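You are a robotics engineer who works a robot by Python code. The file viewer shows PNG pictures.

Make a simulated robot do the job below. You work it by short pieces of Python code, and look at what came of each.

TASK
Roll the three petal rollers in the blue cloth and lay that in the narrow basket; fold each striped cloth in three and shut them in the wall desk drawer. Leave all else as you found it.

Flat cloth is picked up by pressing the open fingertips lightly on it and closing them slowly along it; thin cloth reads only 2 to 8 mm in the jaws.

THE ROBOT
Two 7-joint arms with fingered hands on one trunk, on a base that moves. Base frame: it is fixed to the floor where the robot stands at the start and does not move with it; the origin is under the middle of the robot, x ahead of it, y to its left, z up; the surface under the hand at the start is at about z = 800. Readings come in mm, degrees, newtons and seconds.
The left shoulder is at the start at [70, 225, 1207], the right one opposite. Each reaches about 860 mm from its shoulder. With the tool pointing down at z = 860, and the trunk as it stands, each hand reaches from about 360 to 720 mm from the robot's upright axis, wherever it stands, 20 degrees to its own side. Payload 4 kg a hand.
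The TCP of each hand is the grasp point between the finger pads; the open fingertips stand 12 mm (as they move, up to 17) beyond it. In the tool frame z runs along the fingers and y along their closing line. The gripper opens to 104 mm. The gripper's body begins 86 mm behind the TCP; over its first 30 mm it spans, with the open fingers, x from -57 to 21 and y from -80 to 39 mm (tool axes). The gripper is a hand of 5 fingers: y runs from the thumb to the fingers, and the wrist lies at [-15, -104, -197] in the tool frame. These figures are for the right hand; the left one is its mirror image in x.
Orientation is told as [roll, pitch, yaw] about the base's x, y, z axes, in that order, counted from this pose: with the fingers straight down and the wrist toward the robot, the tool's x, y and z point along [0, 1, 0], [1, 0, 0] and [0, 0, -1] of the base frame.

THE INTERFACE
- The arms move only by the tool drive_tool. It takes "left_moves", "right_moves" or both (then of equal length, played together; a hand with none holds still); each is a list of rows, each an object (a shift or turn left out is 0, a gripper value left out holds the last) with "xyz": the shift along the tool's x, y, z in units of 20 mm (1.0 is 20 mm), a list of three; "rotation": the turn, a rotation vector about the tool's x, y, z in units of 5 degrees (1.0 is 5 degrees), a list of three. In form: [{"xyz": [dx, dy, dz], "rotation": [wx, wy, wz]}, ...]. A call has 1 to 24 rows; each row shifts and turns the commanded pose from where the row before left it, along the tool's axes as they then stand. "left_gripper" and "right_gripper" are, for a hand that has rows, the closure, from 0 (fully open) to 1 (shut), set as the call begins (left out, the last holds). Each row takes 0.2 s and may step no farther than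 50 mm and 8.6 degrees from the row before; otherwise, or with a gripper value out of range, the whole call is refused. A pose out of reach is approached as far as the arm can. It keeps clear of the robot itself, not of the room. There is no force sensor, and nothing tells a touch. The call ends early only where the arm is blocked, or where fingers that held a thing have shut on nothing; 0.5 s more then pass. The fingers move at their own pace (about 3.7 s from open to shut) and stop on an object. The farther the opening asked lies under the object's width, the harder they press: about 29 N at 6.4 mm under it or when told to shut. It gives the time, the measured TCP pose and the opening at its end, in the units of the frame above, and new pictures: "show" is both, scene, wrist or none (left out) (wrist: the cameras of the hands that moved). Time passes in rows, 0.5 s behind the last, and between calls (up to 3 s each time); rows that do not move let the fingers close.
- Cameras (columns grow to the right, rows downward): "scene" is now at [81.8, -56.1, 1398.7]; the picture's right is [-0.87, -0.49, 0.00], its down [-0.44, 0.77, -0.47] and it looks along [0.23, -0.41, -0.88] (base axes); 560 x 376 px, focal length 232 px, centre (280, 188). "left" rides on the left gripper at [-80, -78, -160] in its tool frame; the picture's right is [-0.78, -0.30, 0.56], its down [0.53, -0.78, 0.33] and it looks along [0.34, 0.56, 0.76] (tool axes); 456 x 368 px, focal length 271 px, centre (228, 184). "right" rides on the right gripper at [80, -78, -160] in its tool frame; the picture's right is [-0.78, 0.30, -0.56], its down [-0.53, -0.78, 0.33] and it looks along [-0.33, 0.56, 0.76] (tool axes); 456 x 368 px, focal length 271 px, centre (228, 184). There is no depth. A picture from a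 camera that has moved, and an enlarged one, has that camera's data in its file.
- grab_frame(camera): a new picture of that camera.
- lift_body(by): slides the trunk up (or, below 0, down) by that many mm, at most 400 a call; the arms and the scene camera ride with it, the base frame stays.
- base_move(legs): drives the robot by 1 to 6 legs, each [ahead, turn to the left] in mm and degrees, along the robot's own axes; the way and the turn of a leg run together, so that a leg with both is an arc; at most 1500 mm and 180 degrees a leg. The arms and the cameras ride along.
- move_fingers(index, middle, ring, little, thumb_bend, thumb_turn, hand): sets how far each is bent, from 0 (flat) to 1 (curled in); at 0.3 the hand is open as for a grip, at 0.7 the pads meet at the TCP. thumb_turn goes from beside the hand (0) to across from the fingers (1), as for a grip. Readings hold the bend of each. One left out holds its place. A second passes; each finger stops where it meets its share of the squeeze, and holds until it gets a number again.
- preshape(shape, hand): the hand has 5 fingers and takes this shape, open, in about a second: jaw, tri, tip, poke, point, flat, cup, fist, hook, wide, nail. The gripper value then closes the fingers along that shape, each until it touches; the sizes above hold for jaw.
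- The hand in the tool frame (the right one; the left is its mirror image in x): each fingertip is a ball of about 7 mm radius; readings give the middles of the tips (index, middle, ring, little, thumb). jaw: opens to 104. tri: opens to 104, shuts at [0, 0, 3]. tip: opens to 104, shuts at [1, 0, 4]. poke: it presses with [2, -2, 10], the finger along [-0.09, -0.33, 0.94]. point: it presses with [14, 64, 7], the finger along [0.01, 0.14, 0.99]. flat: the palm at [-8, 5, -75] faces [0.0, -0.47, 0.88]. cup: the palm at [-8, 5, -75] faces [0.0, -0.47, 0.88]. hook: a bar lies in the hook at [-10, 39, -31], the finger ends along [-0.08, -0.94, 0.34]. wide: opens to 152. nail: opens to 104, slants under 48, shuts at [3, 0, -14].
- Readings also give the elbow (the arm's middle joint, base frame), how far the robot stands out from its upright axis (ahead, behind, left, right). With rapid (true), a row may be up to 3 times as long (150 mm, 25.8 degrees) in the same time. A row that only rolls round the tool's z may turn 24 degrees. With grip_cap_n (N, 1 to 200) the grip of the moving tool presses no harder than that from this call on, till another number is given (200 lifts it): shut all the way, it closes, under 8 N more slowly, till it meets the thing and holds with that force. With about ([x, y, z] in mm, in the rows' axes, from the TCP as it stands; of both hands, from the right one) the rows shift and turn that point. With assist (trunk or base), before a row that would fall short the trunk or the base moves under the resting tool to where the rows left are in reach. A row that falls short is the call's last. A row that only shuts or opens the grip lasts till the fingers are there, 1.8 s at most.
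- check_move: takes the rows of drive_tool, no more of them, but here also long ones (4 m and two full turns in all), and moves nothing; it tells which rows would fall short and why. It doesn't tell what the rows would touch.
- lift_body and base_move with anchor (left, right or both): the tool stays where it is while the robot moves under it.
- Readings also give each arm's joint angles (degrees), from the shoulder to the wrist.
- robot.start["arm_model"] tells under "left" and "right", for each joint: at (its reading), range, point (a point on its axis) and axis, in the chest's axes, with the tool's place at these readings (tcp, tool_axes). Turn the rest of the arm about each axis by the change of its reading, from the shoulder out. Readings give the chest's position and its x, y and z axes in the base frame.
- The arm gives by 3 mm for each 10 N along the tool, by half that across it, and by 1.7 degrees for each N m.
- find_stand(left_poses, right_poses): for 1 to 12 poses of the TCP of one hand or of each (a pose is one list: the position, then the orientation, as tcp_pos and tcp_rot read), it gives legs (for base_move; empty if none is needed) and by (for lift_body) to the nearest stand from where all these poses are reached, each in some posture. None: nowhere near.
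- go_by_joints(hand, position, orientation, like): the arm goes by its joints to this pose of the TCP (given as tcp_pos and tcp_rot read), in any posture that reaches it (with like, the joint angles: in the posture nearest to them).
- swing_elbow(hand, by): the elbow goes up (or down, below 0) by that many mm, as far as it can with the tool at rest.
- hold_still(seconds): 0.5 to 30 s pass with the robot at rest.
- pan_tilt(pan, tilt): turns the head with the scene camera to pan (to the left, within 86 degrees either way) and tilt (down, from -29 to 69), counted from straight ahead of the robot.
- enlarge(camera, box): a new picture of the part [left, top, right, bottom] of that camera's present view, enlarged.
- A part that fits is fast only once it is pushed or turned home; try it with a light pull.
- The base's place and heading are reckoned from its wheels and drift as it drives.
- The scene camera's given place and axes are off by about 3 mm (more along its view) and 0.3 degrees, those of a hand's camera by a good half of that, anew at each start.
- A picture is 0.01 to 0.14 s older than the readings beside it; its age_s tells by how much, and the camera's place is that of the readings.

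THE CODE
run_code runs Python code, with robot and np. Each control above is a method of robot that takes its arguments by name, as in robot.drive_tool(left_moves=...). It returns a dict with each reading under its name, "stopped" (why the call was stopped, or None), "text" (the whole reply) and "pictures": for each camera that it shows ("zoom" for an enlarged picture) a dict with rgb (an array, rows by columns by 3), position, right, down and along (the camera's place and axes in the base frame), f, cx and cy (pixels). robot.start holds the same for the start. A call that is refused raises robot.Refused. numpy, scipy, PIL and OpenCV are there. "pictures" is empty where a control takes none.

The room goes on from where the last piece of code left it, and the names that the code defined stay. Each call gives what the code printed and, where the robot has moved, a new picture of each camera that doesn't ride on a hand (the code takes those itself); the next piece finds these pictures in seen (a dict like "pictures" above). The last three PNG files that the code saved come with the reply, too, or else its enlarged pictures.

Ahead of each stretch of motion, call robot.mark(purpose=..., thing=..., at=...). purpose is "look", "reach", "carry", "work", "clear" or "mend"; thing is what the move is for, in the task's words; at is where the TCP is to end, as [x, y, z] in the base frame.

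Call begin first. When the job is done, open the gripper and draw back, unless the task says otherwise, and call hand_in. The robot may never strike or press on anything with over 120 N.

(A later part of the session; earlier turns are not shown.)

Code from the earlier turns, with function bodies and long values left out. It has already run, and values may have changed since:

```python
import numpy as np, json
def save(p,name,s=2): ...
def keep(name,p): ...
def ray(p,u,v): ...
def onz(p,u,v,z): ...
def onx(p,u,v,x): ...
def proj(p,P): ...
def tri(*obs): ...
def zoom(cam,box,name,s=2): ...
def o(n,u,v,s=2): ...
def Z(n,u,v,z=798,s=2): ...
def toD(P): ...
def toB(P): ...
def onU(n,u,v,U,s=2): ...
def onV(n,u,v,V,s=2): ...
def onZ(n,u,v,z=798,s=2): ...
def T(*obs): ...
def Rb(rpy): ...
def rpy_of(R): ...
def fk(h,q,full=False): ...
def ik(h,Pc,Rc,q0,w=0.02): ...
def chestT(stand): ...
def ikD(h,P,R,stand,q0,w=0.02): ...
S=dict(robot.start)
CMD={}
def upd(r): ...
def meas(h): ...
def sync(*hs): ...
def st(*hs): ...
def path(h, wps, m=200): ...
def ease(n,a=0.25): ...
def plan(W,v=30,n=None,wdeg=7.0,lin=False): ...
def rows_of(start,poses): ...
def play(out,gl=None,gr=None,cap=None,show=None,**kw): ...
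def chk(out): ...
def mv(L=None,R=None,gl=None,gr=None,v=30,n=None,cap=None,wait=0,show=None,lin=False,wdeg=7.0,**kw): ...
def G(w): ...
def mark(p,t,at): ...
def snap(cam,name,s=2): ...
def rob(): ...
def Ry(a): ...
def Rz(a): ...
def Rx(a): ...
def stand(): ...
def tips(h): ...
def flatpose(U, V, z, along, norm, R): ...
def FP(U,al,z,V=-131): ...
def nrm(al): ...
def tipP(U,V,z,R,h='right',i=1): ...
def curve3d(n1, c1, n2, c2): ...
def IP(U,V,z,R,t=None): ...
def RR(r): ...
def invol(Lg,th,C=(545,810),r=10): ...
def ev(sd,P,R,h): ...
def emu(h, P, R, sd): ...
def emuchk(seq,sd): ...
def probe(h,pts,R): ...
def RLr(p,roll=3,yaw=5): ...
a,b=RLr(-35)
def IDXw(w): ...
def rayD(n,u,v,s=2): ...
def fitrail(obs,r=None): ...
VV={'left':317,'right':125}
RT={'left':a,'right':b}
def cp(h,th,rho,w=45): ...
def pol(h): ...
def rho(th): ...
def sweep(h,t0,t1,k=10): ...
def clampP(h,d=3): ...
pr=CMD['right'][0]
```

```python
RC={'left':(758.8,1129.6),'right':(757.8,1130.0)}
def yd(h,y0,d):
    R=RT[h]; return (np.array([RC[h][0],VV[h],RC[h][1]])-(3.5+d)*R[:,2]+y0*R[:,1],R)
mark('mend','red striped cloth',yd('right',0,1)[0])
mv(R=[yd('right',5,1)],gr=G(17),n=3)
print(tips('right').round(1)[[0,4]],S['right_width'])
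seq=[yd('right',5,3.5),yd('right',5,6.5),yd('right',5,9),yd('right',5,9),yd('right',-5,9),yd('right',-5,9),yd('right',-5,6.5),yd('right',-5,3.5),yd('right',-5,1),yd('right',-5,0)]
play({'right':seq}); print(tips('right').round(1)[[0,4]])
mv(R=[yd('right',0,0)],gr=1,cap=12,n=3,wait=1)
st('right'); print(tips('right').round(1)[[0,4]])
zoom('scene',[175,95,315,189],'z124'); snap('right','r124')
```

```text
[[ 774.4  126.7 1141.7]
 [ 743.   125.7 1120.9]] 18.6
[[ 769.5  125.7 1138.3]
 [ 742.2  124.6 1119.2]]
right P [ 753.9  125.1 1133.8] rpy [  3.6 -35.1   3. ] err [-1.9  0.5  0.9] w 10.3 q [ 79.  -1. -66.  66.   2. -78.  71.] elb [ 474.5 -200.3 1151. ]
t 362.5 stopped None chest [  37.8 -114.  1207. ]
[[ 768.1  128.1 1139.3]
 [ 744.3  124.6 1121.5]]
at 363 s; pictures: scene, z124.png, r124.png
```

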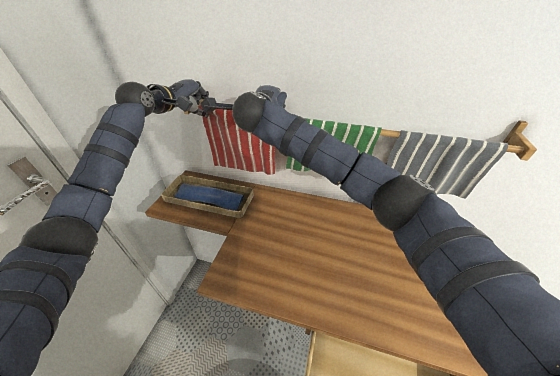

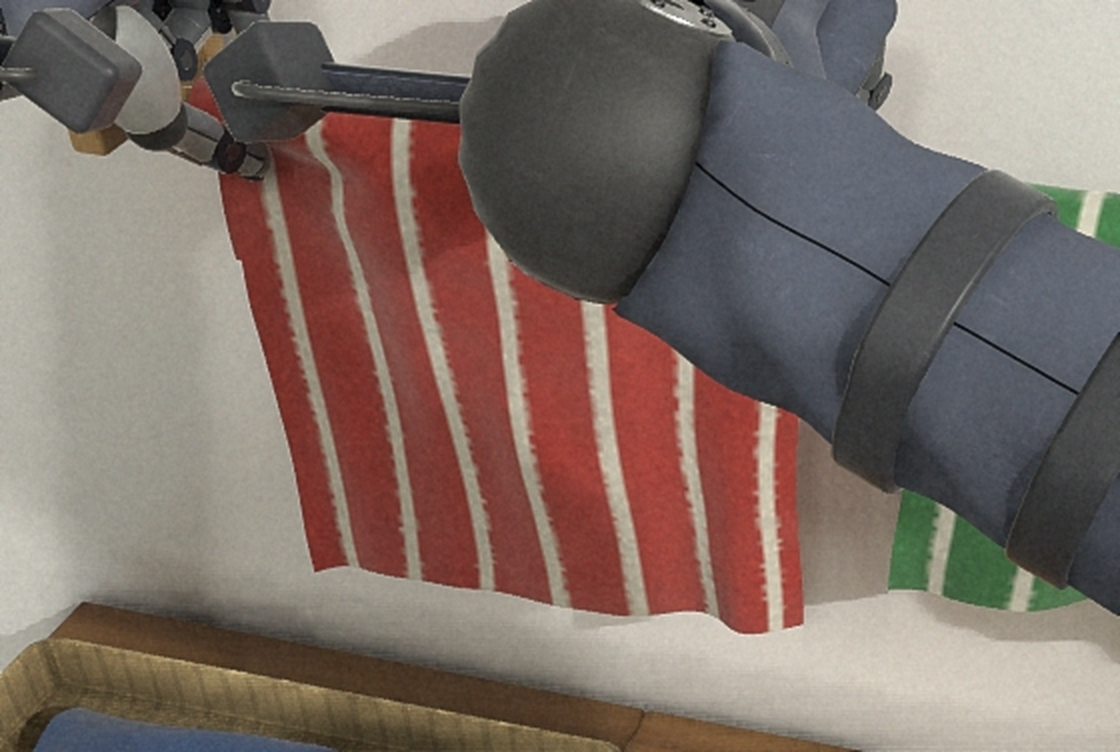

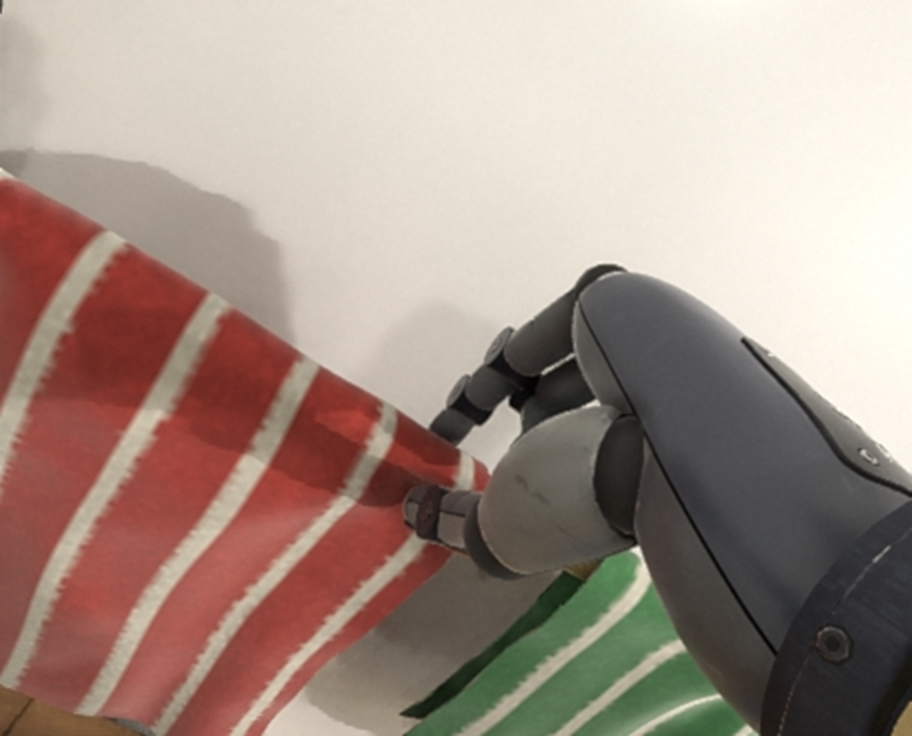

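```python
print(onU('z124',315,572,757).round(0),onU('z124',803,623,757).round(0))
mark('carry','red striped cloth',[330,-285,910])
ds=[2.5,5,7.5,10,12,14,16,18,20,22]
play({'left':[yd('left',0,d-1) for d in ds],'right':[yd('right',0,d) for d in ds]},gl=1,gr=1,cap=12)
st('left'); st('right'); print(tips('left').round(1)[[0,4]],tips('right').round(1)[[0,4]])
zoom('left',[160,170,320,300],'l125'); zoom('right',[140,170,300,300],'r125'); zoom('scene',[175,85,315,179],'z125')
```

```text
[757. 340. 916.] [757. 107. 937.]
left P [ 745.2  319.5 1149.3] rpy [ -3.8 -35.3  -2.7] err [ 0.4  0.2 -0.3] w 8.6 q [ 66.  27. -28.  66.  54. -49.  -6.] elb [ 275.   333.7 1102. ]
t 366.4 stopped None chest [  39.1 -114.1 1207. ]
right P [ 743.6  123.3 1151.5] rpy [  3.6 -35.2   3. ] err [0.4 0.7 0.7] w 6.2 q [ 80.  -0. -65.  69.   3. -81.  70.] elb [ 475.3 -202.1 1157. ]
t 366.4 stopped None chest [  39.1 -114.1 1207. ]
[[ 754.5  318.6 1152.9]
 [ 742.7  319.  1145.5]] [[ 752.1  125.3 1153.9]
 [ 740.   124.2 1146.4]]
at 367 s; pictures: scene, l125.png, r125.png, z125.png
```

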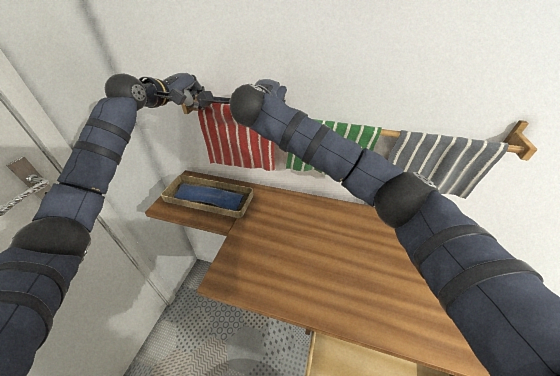

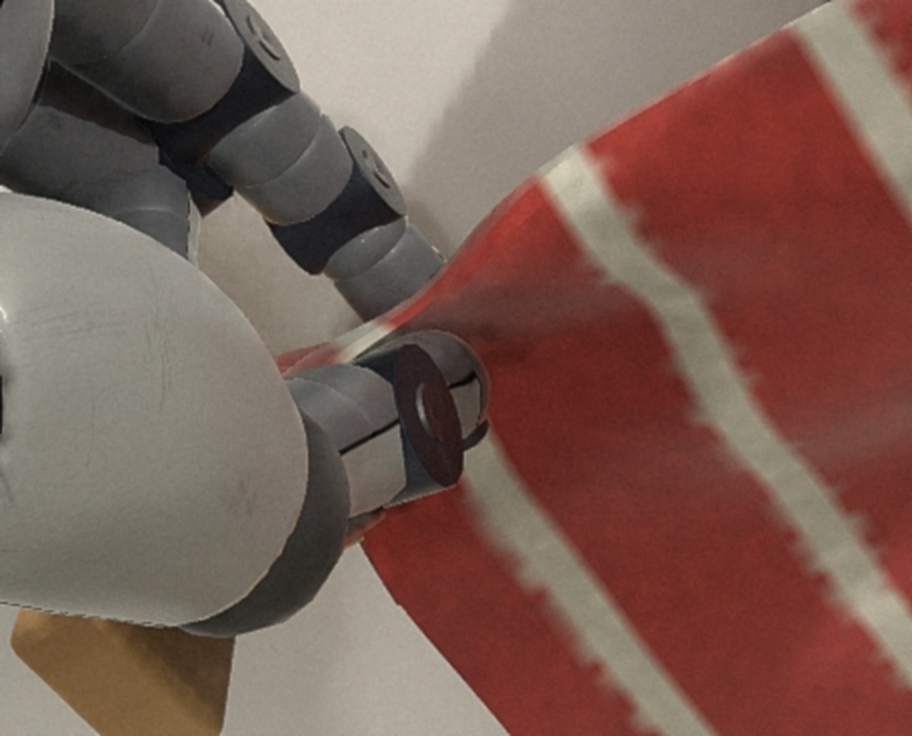

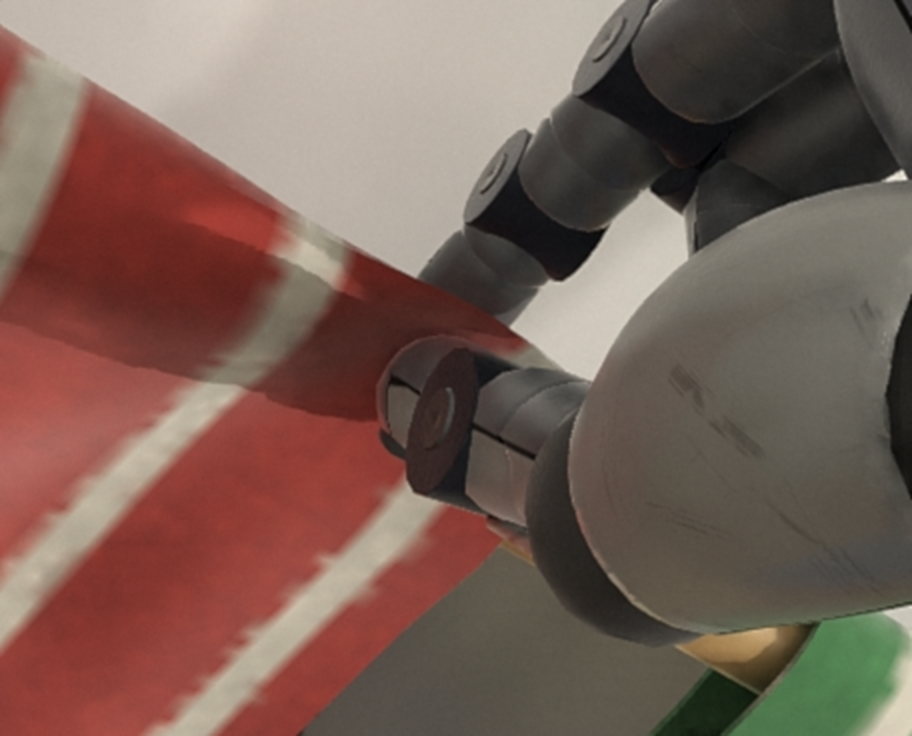

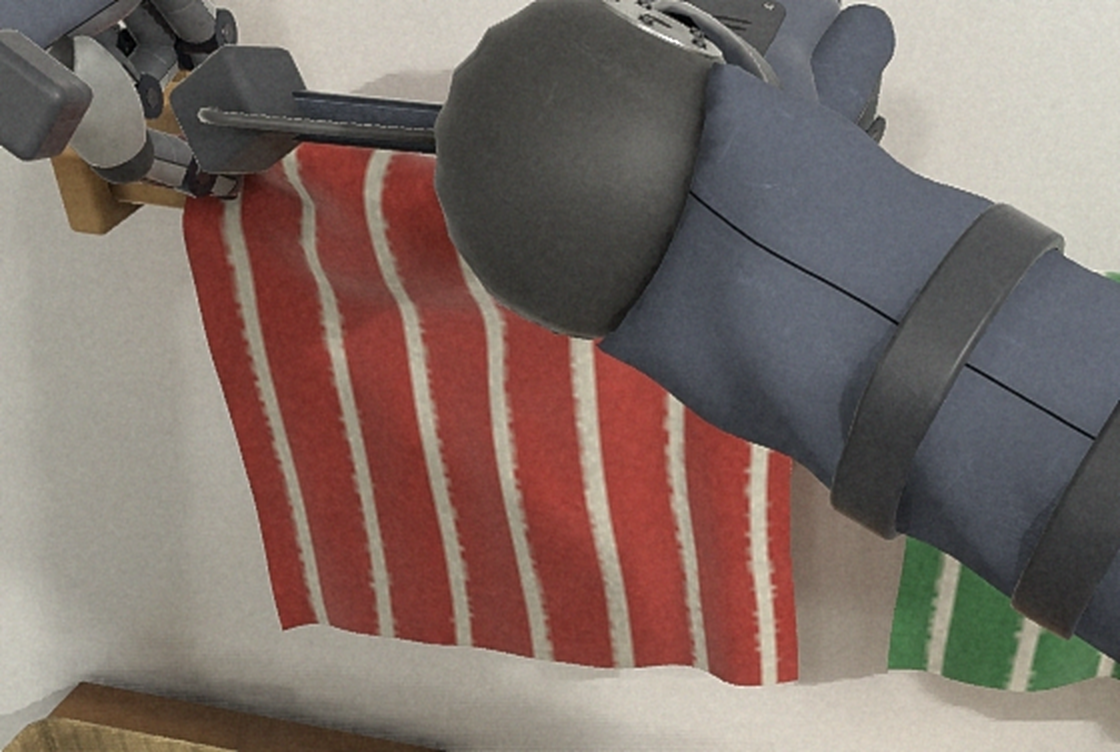

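```python
def both(U,z,p,Vc,sp,yaw=0):
    a,b=RLr(p); Z=Rz(yaw); c=np.array([U,Vc,z],float)
    return (c+Z@np.array([0,sp/2,0]),Z@a),(c+Z@np.array([0,-sp/2,0]),Z@b)
sp=196.0
W=[both(722,1180,-30,221,sp),both(685,1196,-24,219,sp),both(630,1180,-15,200,sp,2),both(600,1130,-10,110,sp,9)]
Dst=(-175,-220,0,1207)
fl,fr=both(410,1085,-5,-285,sp)
W.append((emu('left',fl[0],fl[1],Dst),emu('right',fr[0],fr[1],Dst)))
print(W[-1][0][0],W[-1][1][0])
out=plan({'left':[w[0] for w in W],'right':[w[1] for w in W]},v=26); t=chk(out)['text']; print(len(out['left']),t[:200])
d=[np.linalg.norm(x[0]-y[0]) for x,y in zip(out['left'],out['right'])]; print(min(d),max(d))
if 'short' not in t:
    play(out); st('left'); st('right'); snap('left','l126'); snap('right','r126'); snap('scene','s126')
```

```text
[ 592.3   78.9 1085. ] [ 646.3 -109.5 1085. ]
21 every row is in reach
left fingertips at the last pose, as now bent (base frame): [[583.0, -173.0, 1083.0], [568.0, -157.0, 1142.0], [570.0, -139.0, 1149.0], [571.0, -127.0, 1153.0], [569.0, -168.0, 1
195.01928146701613 196.50092458913872
left P [ 592.6   78.  1085.1] rpy [-3.1 -5.3 11. ] err [ 0.3 -0.9  0.1] w 8.6 q [  67.   17.  -49.  103.   34. -101.   52.] elb [ 310.7  280.6 1094. ]
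t 372.7 stopped None chest [  39.2 -114.3 1207.3]
right P [ 647.  -109.8 1086.4] rpy [ 2.9 -5.4 20.9] err [ 0.7 -0.3  1.4] w 6.2 q [ 76.  44. -61. 110.  54. -84.  53.] elb [ 462.2 -455.4 1159. ]
t 372.7 stopped None chest [  39.2 -114.3 1207.3]
at 373 s; pictures: scene, l126.png, r126.png, s126.png
```

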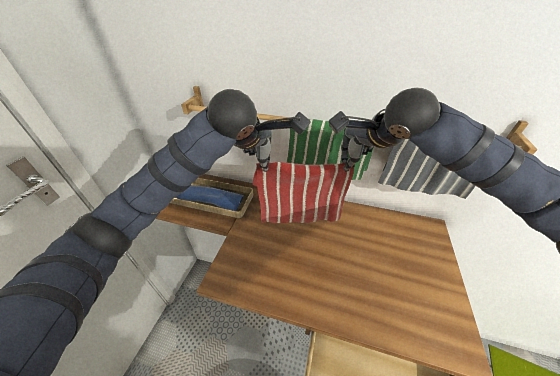

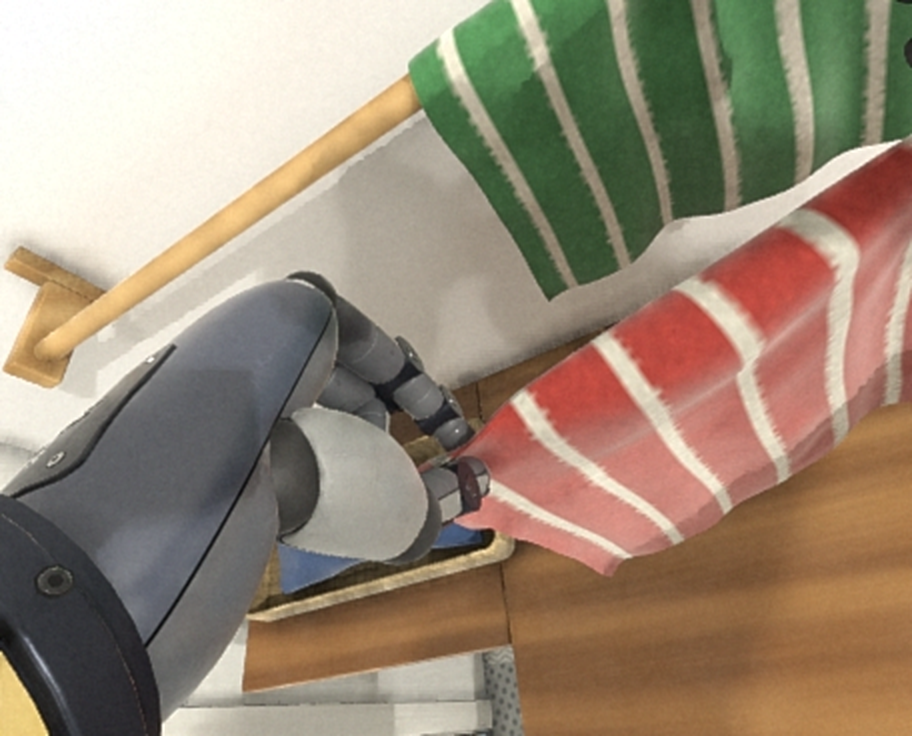

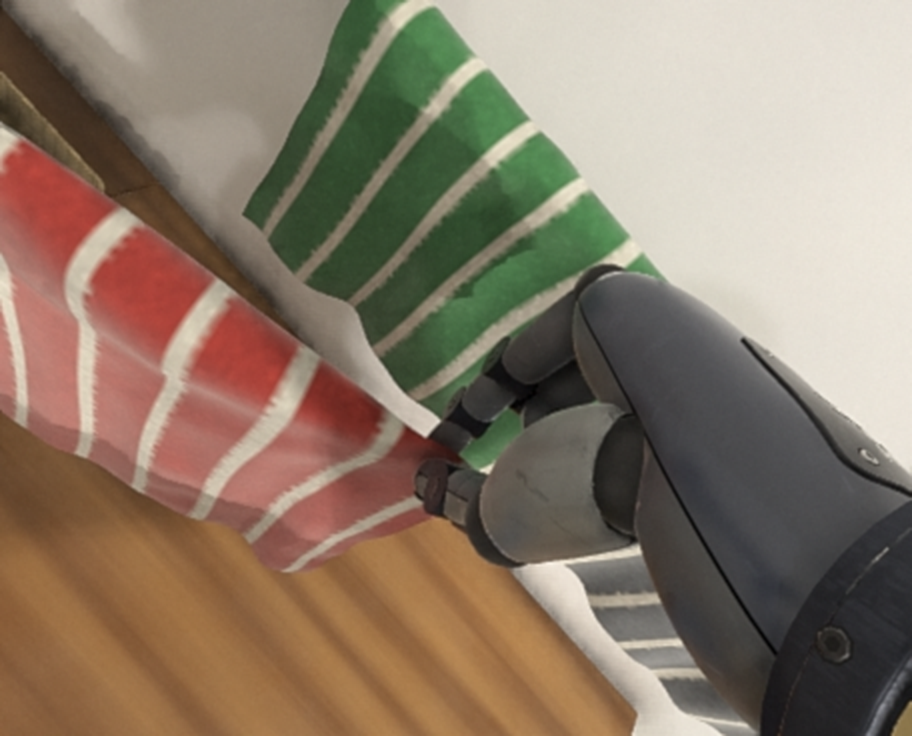

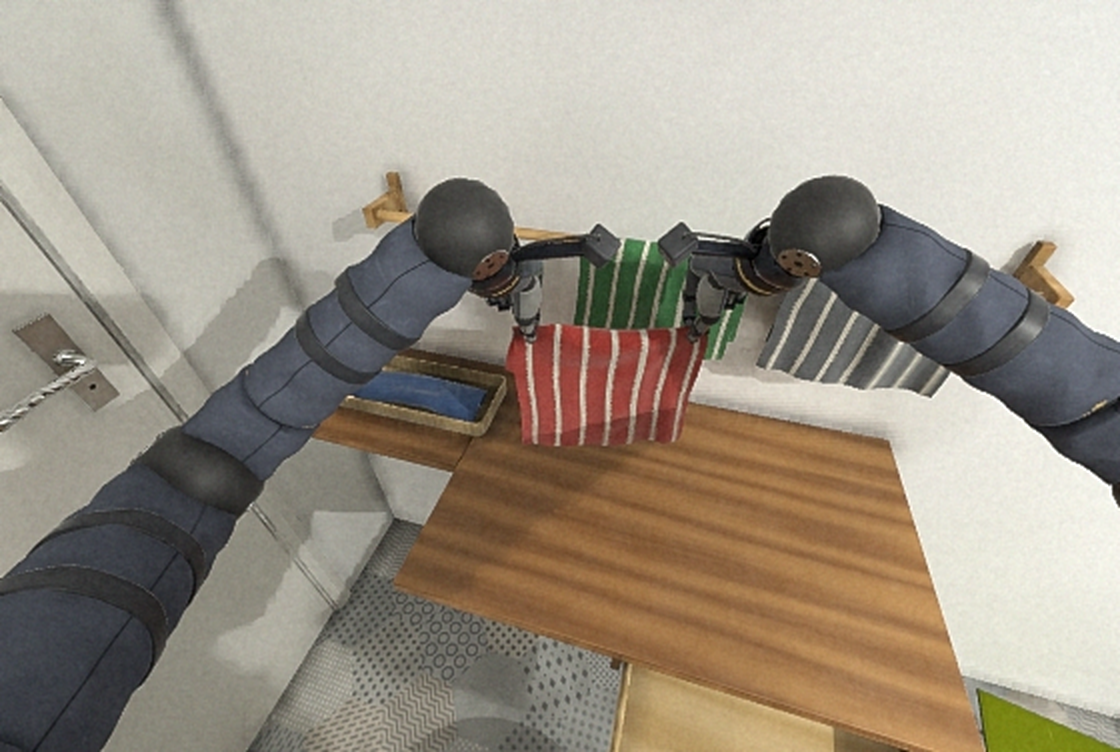

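```python
def bmove(legs):
    b0=rob(); r=upd(robot.base_move(legs=legs)); b1=rob(); Z=Rz(b1[2]-b0[2])
    for h in ('left','right'):
        P,R=CMD[h]; CMD[h]=(Z@(P-np.array([b0[0],b0[1],0]))+np.array([b1[0],b1[1],0]),Z@R)
    print(r['stopped'],np.round(b1,1)); return r
bmove([[-122,27],[-122,-43]])
st('left'); st('right'); snap('scene','s127'); snap('left','l127'); snap('right','r127')
```

```text
None [-177.7 -214.1    0.9]
left P [ 406.4 -176.5 1085.2] rpy [-3.1 -5.2 -4. ] err [-0.4 -6.9  0.2] w 8.6 q [  67.   17.  -49.  103.   34. -101.   52.] elb [ 187.3   93.2 1093. ]
t 377.0 stopped None chest [-177.3 -219.5 1207.3]
right P [ 410.9 -372.1 1086.3] rpy [ 3.  -5.3  5.6] err [ 1.1 -6.6  1.3] w 6.2 q [ 76.  44. -61. 110.  54. -84.  53.] elb [ 143.4 -656.4 1159. ]
t 377.0 stopped None chest [-177.3 -219.5 1207.3]
at 378 s; pictures: scene, s127.png, l127.png, r127.png
```

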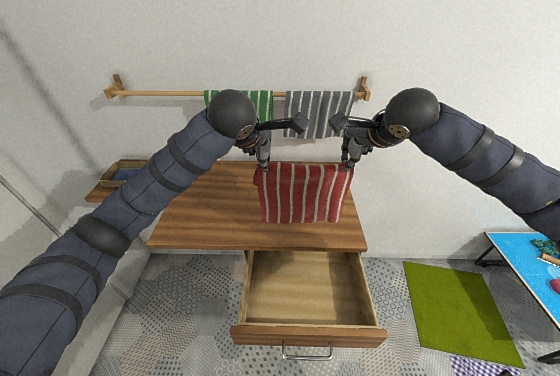

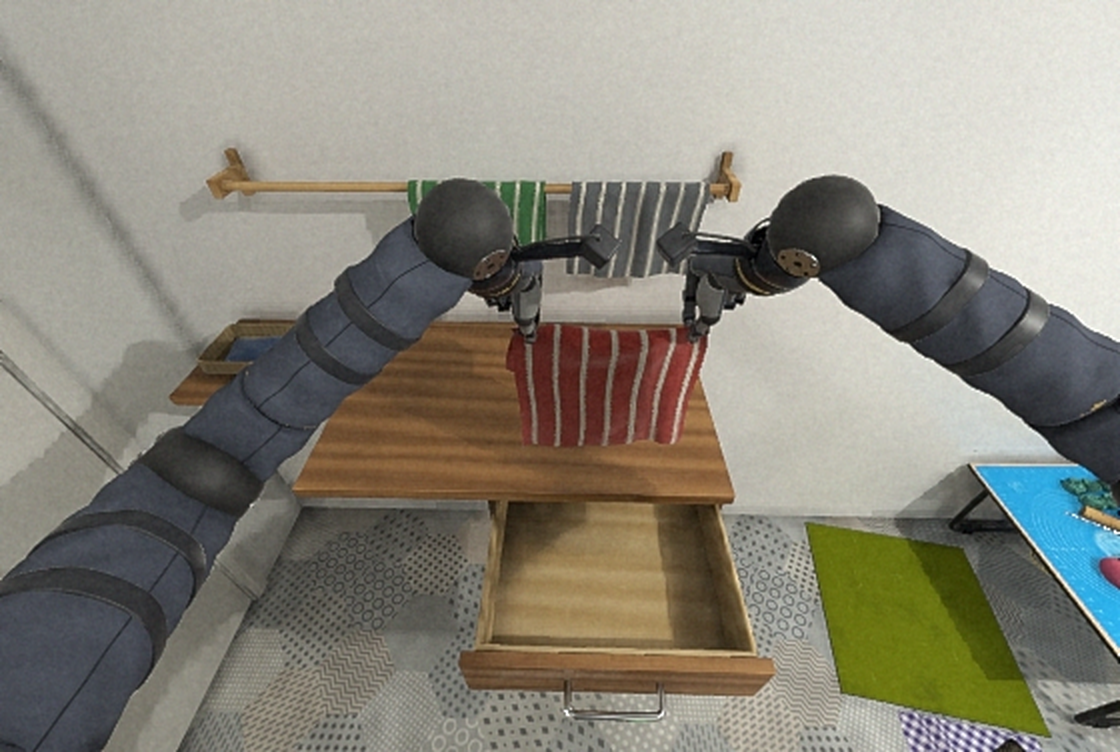

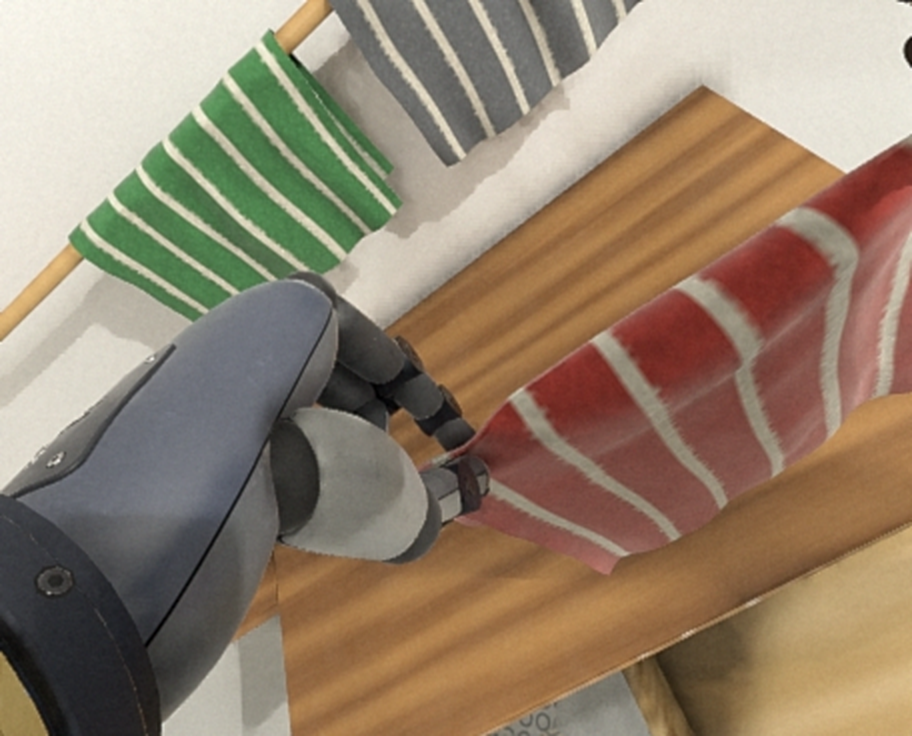

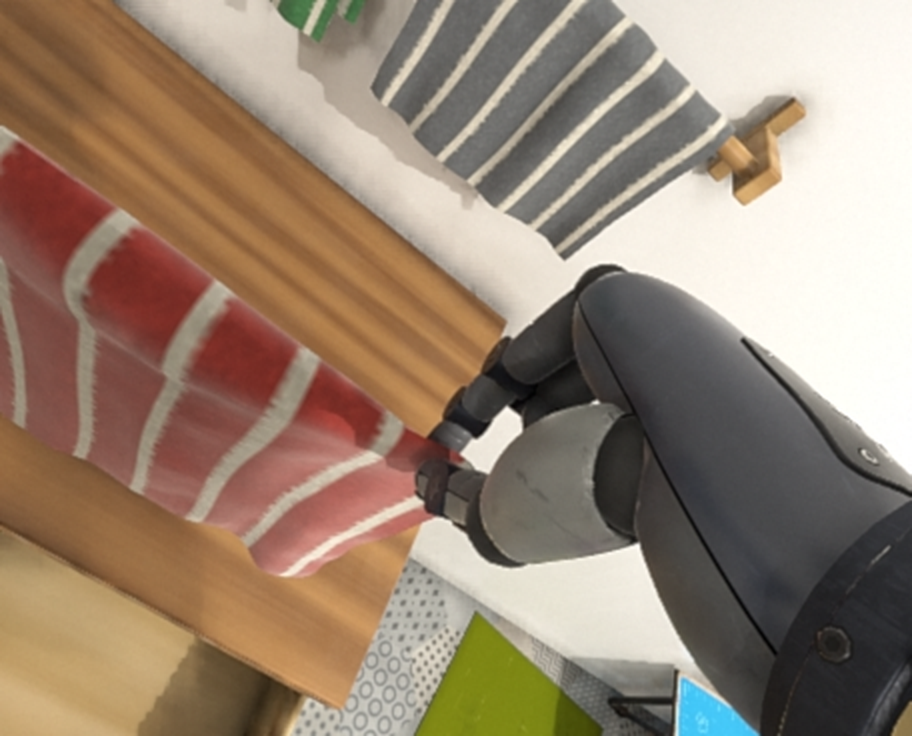

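```python
sync('left','right')
def bmove(legs):
    def cs():
        c=toD(S['chest position']); ax=toD(np.array(S['chest axes'][0])); return c,np.degrees(np.arctan2(ax[1],ax[0]))
    m0={h:meas(h) for h in ('left','right')}; r=upd(robot.base_move(legs=legs))
    for h in ('left','right'):
        P1,R1=meas(h); P0,R0_=m0[h]; Z=R1@R0_.T; yw=np.degrees(np.arctan2(Z[1,0],Z[0,0])); Z=Rz(yw)
        CMD[h]=(P1+Z@(CMD[h][0]-P0),Z@CMD[h][1])
    print(r['stopped'],np.round(stand(),1)); return r
zoom('scene',[220,235,400,356],'z128'); zoom('scene',[240,150,370,237],'z129')
print('desk corner',T(o('s127',735,497),o('r127',346,708)),onZ('s127',735,497,800),onZ('r127',346,708,800),onZ('s127',292,490,800))
print('hem L',T(o('s127',522,446),o('l127',610,574)),'hem R',T(o('s127',682,441),o('r127',305,572)))
```

```text
desk corner (array([ 375.4, -486.5,  795.4]), [0.6, 1.3]) [ 372.  -482.6  800. ] [ 374.8 -486.6  800. ] [373.3 213.7 800. ]
hem L (array([ 415.8, -151.6,  863.1]), [0.5, 1.1]) hem R (array([ 419.4, -394. ,  876.3]), [0.4, 0.9])
at 378 s; pictures: z128.png, z129.png
```

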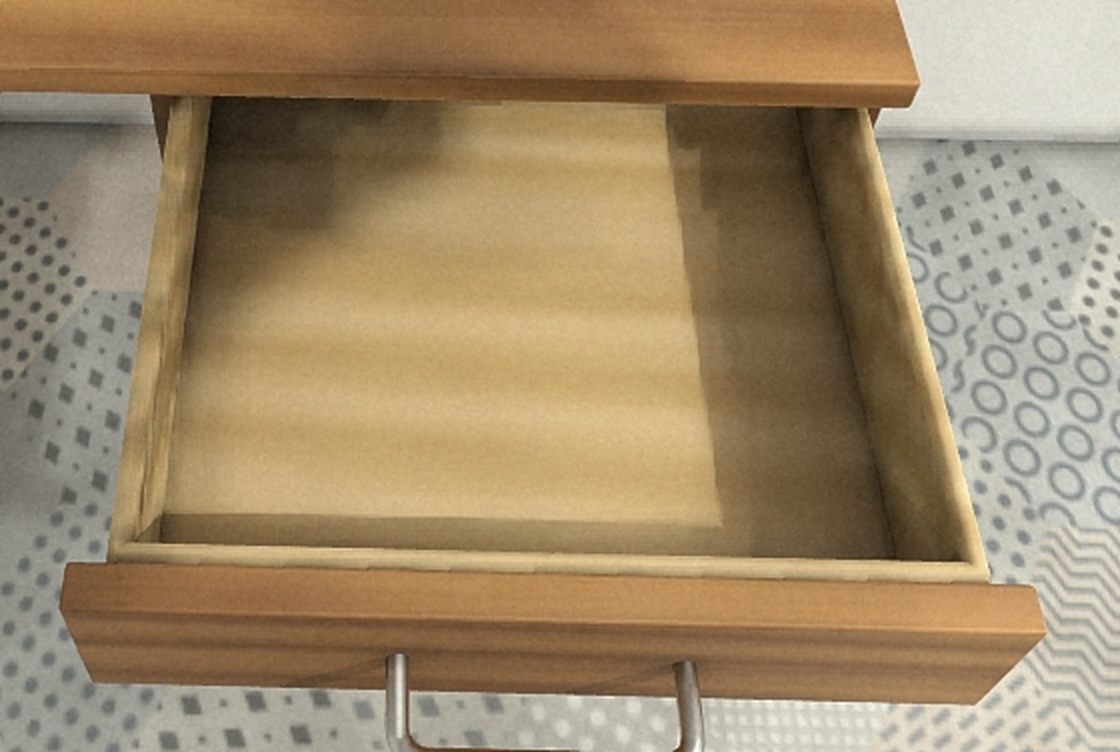

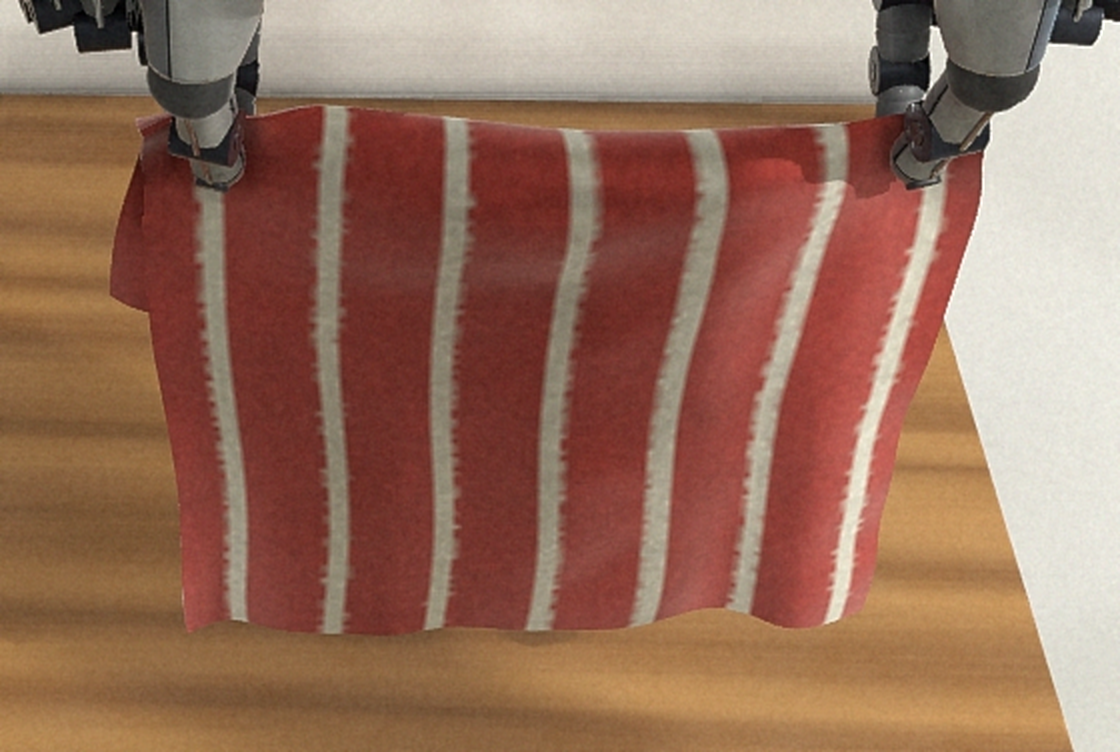

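```python
for nm,p,z in [('front top L',(60,608),774),('front top R',(1046,634),774),('inner near L',(135,543),768),('inner near R',(966,561),768),('inner far L',(190,98),768),('inner far R',(858,110),768),('desk edge L',(100,70),800),('desk edge R',(915,84),800)]:
    print(nm,onZ('z128',*p,z).round(1))
from scipy.optimize import brentq
for z in (764,768,772):
    VL=onZ('z128',135,543,z)[1]; VR=onZ('z128',966,561,z)[1]
    print(z,round(VL),round(VR),'floor via L',onV('z128',161,515,VL).round(0),'via R',onV('z128',895,555,VR).round(0))
for U in (410,420,430): print(U,'short L',onU('z129',110,293,U).round(0),'hemL',onU('z129',187,632,U).round(0),'hemMid',onU('z129',540,631,U).round(0),'hemR',onU('z129',862,608,U).round(0),'top',onU('z129',600,131,U).round(0),onU('z129',140,118,U).round(0))
```

```text
front top L [140.9 -88.5 774. ]
front top R [ 138.4 -478.3  774. ]
inner near L [ 166.8 -114.2  768. ]
inner near R [ 165.8 -456.4  768. ]
inner far L [ 378.5 -113.4  768. ]
inner far R [ 377.2 -461.1  768. ]
desk edge L [373.4 -71.1 800. ]
desk edge R [ 372.1 -481.2  800. ]
764 -114 -458 floor via L [ 201. -114.  697.] via R [ 198. -458.  674.]
768 -114 -456 floor via L [ 200. -114.  701.] via R [ 196. -456.  679.]
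772 -115 -455 floor via L [ 199. -115.  706.] via R [ 195. -455.  683.]
410 short L [ 410. -138. 1029.] hemL [ 410. -153.  870.] hemMid [ 410. -278.  873.] hemR [ 410. -389.  888.] top [ 410. -280. 1091.] [ 410. -152. 1094.]
420 short L [ 420. -137. 1021.] hemL [ 420. -152.  858.] hemMid [ 420. -279.  861.] hemR [ 420. -392.  876.] top [ 420. -282. 1084.] [ 420. -150. 1087.]
430 short L [ 430. -135. 1012.] hemL [ 430. -150.  846.] hemMid [ 430. -281.  849.] hemR [ 430. -396.  864.] top [ 430. -283. 1077.] [ 430. -149. 1080.]
at 378 s; pictures: none, as the robot has not moved
```

```python
def two(U,z,p,Vc=-285.5,dz=0,dU=0,sp=195.6):
    a,b=RLr(p); s=np.sqrt(sp**2-4*dz**2-4*dU**2)/2
    return (np.array([U+dU,Vc+s,z+dz]),a),(np.array([U-dU,Vc-s,z-dz]),b)
def go2(W,v=26,n=None,**k):
    out=plan({'left':[w[0] for w in W],'right':[w[1] for w in W]},v=v,n=n); t=chk(out)['text']
    if 'short' in t: print(t[:400]); return False
    play(out,**k); print('rows',len(out['left'])); return True
mark('work','red striped cloth',[180,-285,790])
W=[two(345,1058,-3,-283,3),two(314,985,0,dz=6),two(311,915,0,dz=6),two(300,892,0,dz=6),two(278,876,0,dz=6),two(230,832,0,dz=6),two(182,792,0,dz=5)]
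if go2(W,v=24):
    st('left'); st('right'); zoom('scene',[220,215,400,336],'z130'); snap('left','l130'); snap('right','r130')
```

```text
rows 23
left P [ 182.4 -187.4  797.3] rpy [-3.2 -0.2 -4.9] err [0.4 0.4 0.3] w 8.6 q [ 29.  29. -78. 126.  -1. -90.  76.] elb [ 35.4 151.5 949. ]
t 383.0 stopped None chest [-177.3 -218.8 1207.8]
right P [ 182.5 -383.   787.8] rpy [ 3.  -0.4  4.9] err [0.5 0.2 0.8] w 5.9 q [ 31.  58. -81. 133.   2. -70.  83.] elb [   1.3 -710.9 1046. ]
t 383.0 stopped None chest [-177.3 -218.8 1207.8]
at 384 s; pictures: scene, z130.png, l130.png, r130.png
```

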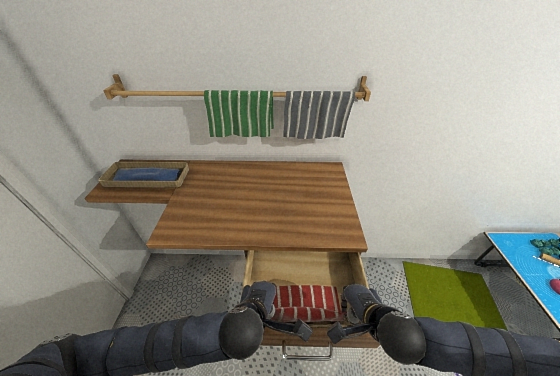

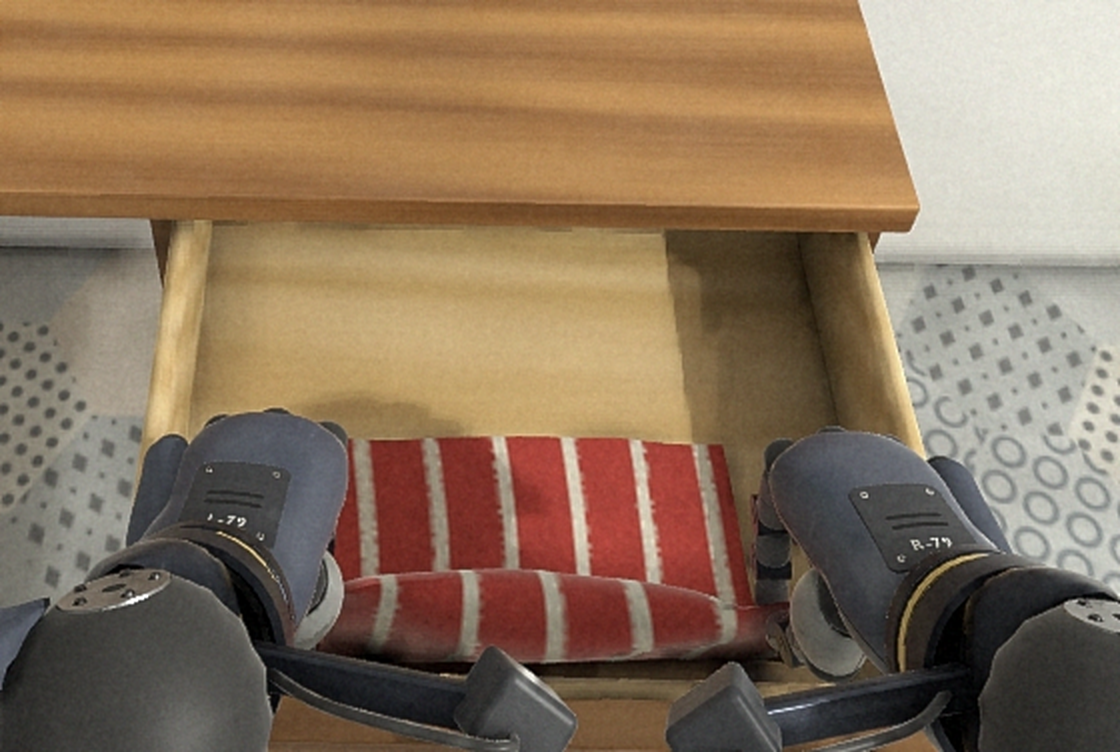

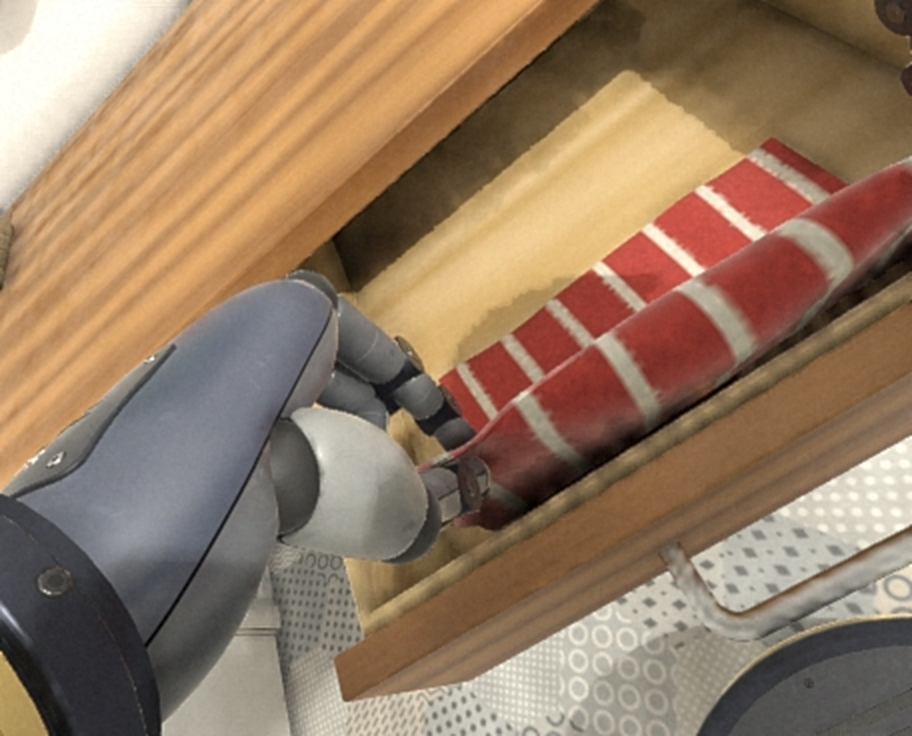

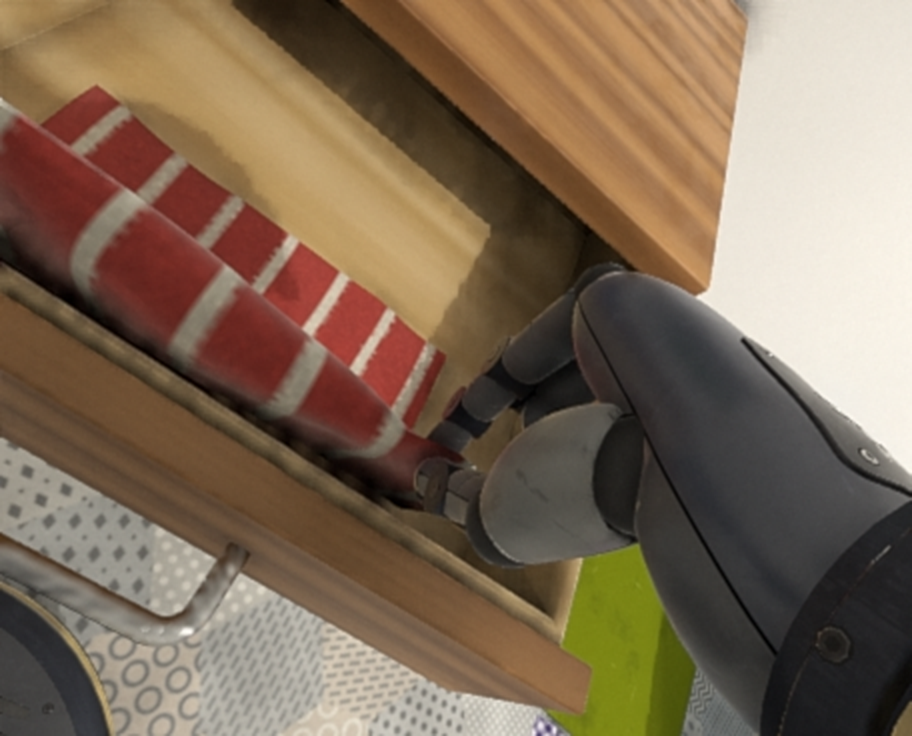

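```python
print('hem R',T(o('z130',723,446),o('l130',772,137),o('r130',446,354)))
print('hem L',T(o('l130',440,378),o('r130',97,85)))
print(onZ('z130',500,436,683).round(1),onZ('z130',723,446,683).round(1),onZ('r130',97,85,683).round(1),onZ('l130',440,378,683).round(1))
print('back corner',T(o('l130',350,290),o('r130',575,275)), onZ('r130',575,275,680).round(0), onZ('l130',350,290,680).round(0))
```

```text
hem R (array([ 307.9, -393.8,  677.6]), [1.5, 1.7, 0.9])
hem L (array([ 311.6, -150.1,  678.8]), [0.0, 0.0])
[ 307.4 -277.   683. ] [ 304.  -393.1  683. ] [ 308.3 -152.7  683. ] [ 308.3 -151.6  683. ]
back corner (array([  17.3, -284.5, 1020. ]), [16.2, 15.2]) [ 456. -462.  680.] [ 440. -111.  680.]
at 384 s; pictures: none, as the robot has not moved
```

```python
mark('work','red striped cloth',[290,-277,700])
W=[two(208,785,0,-283,dz=4,dU=1),two(243,766,0,-280,dz=3,dU=2),two(271,739,0,-278,dz=2,dU=3),two(286,714,0,-277,dz=0,dU=4),two(290,703,0,-277,dU=4.5)]
if go2(W,v=18):
    st('left'); st('right'); zoom('scene',[220,215,400,336],'z131'); snap('left','l131'); snap('right','r131')
```

```text
rows 11
left P [ 294.2 -178.9  702.6] rpy [-3.1 -0.2 -4.9] err [-0.3  0.4 -0.4] w 8.6 q [ 32.  25. -74.  96.   4. -65.  72.] elb [ 56.9 130.4 950. ]
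t 386.3 stopped None chest [-177.1 -218.9 1207.4]
right P [ 286.  -374.2  703. ] rpy [ 2.9 -0.3  5. ] err [0.5 0.5 0. ] w 5.9 q [ 36.  46. -81. 105.   7. -55.  79.] elb [  45.9 -663.7 1012. ]
t 386.3 stopped None chest [-177.1 -218.9 1207.4]
at 386 s; pictures: scene, z131.png, l131.png, r131.png
```

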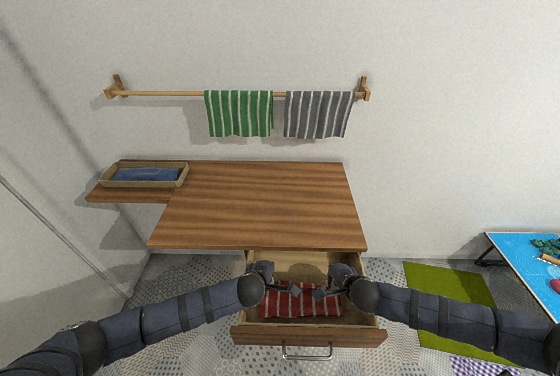

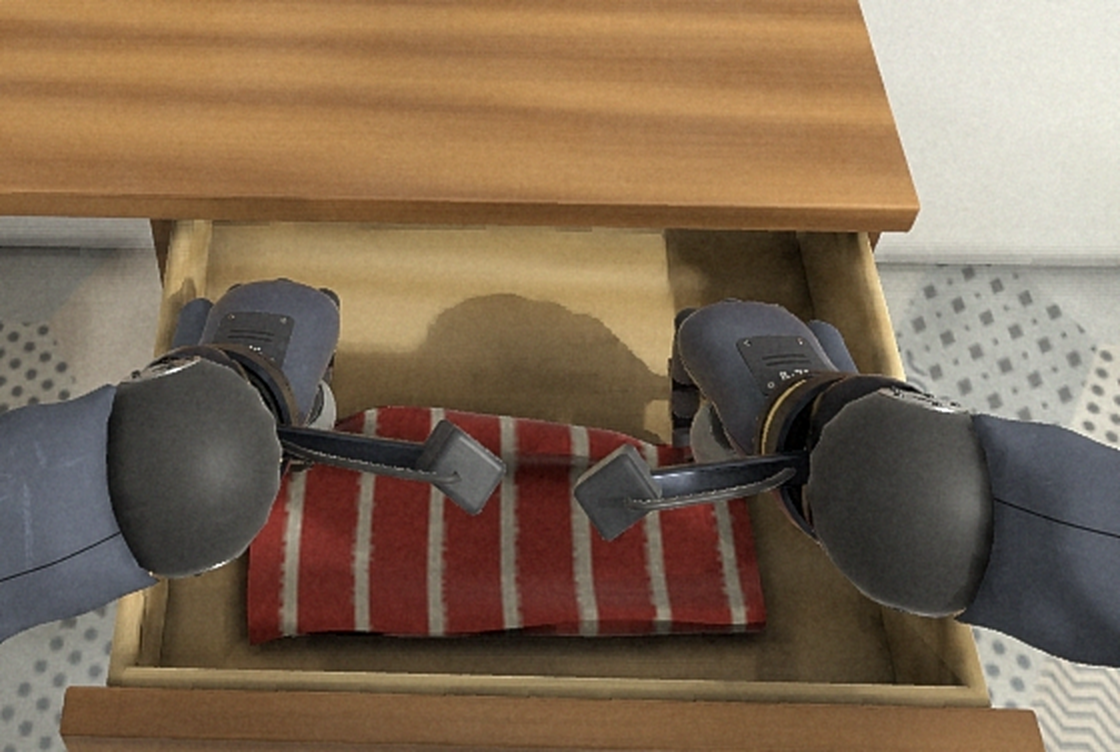

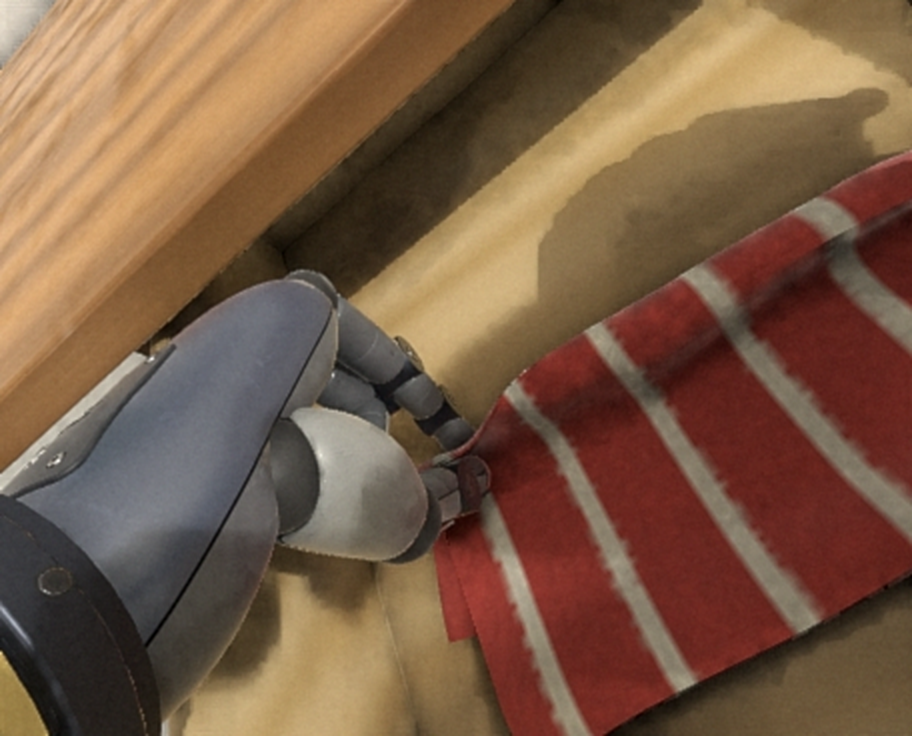

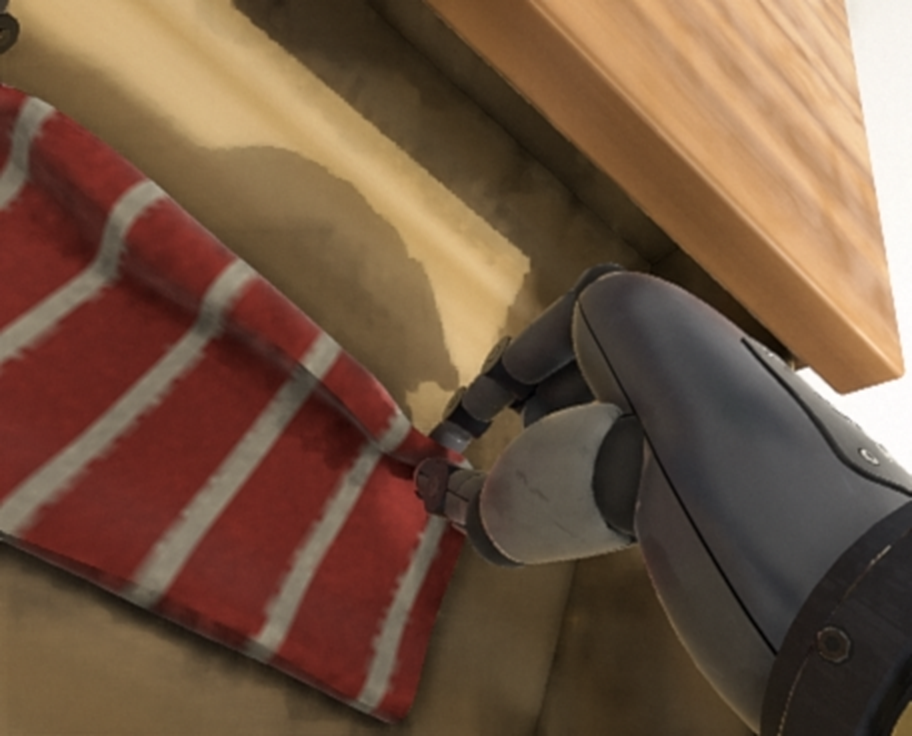

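```python
print('near L',onZ('z131',250,641,683).round(0),'near mid',onZ('z131',500,633,684).round(0),'near R',T(o('z131',766,630),o('r131',400,720)))
print('inner flap corner',onZ('l131',450,641,682).round(0),onZ('l131',476,636,684).round(0))
print('ridge mid',T(o('z131',507,418),o('l131',695,272),o('r131',150,182)))
print('back',onZ('l131',287,250,678).round(0),onZ('r131',650,265,678).round(0))
print(tips('left').round(1)[[0,4]],tips('right').round(1)[[0,4]])
```

```text
near L [ 206. -154.  683.] near mid [ 211. -272.  684.] near R (array([ 213.2, -398. ,  691.1]), [1.5, 2.2])
inner flap corner [ 253. -138.  682.] [ 250. -150.  684.]
ridge mid (array([ 272.8, -268.8,  764.3]), [7.1, 9.8, 8.2])
back [ 510. -117.  678.] [ 511. -459.  678.]
[[ 303.8 -180.2  700.2]
 [ 289.5 -178.4  701.7]] [[ 294.3 -372.   700. ]
 [ 281.4 -373.3  700.4]]
at 386 s; pictures: none, as the robot has not moved
```

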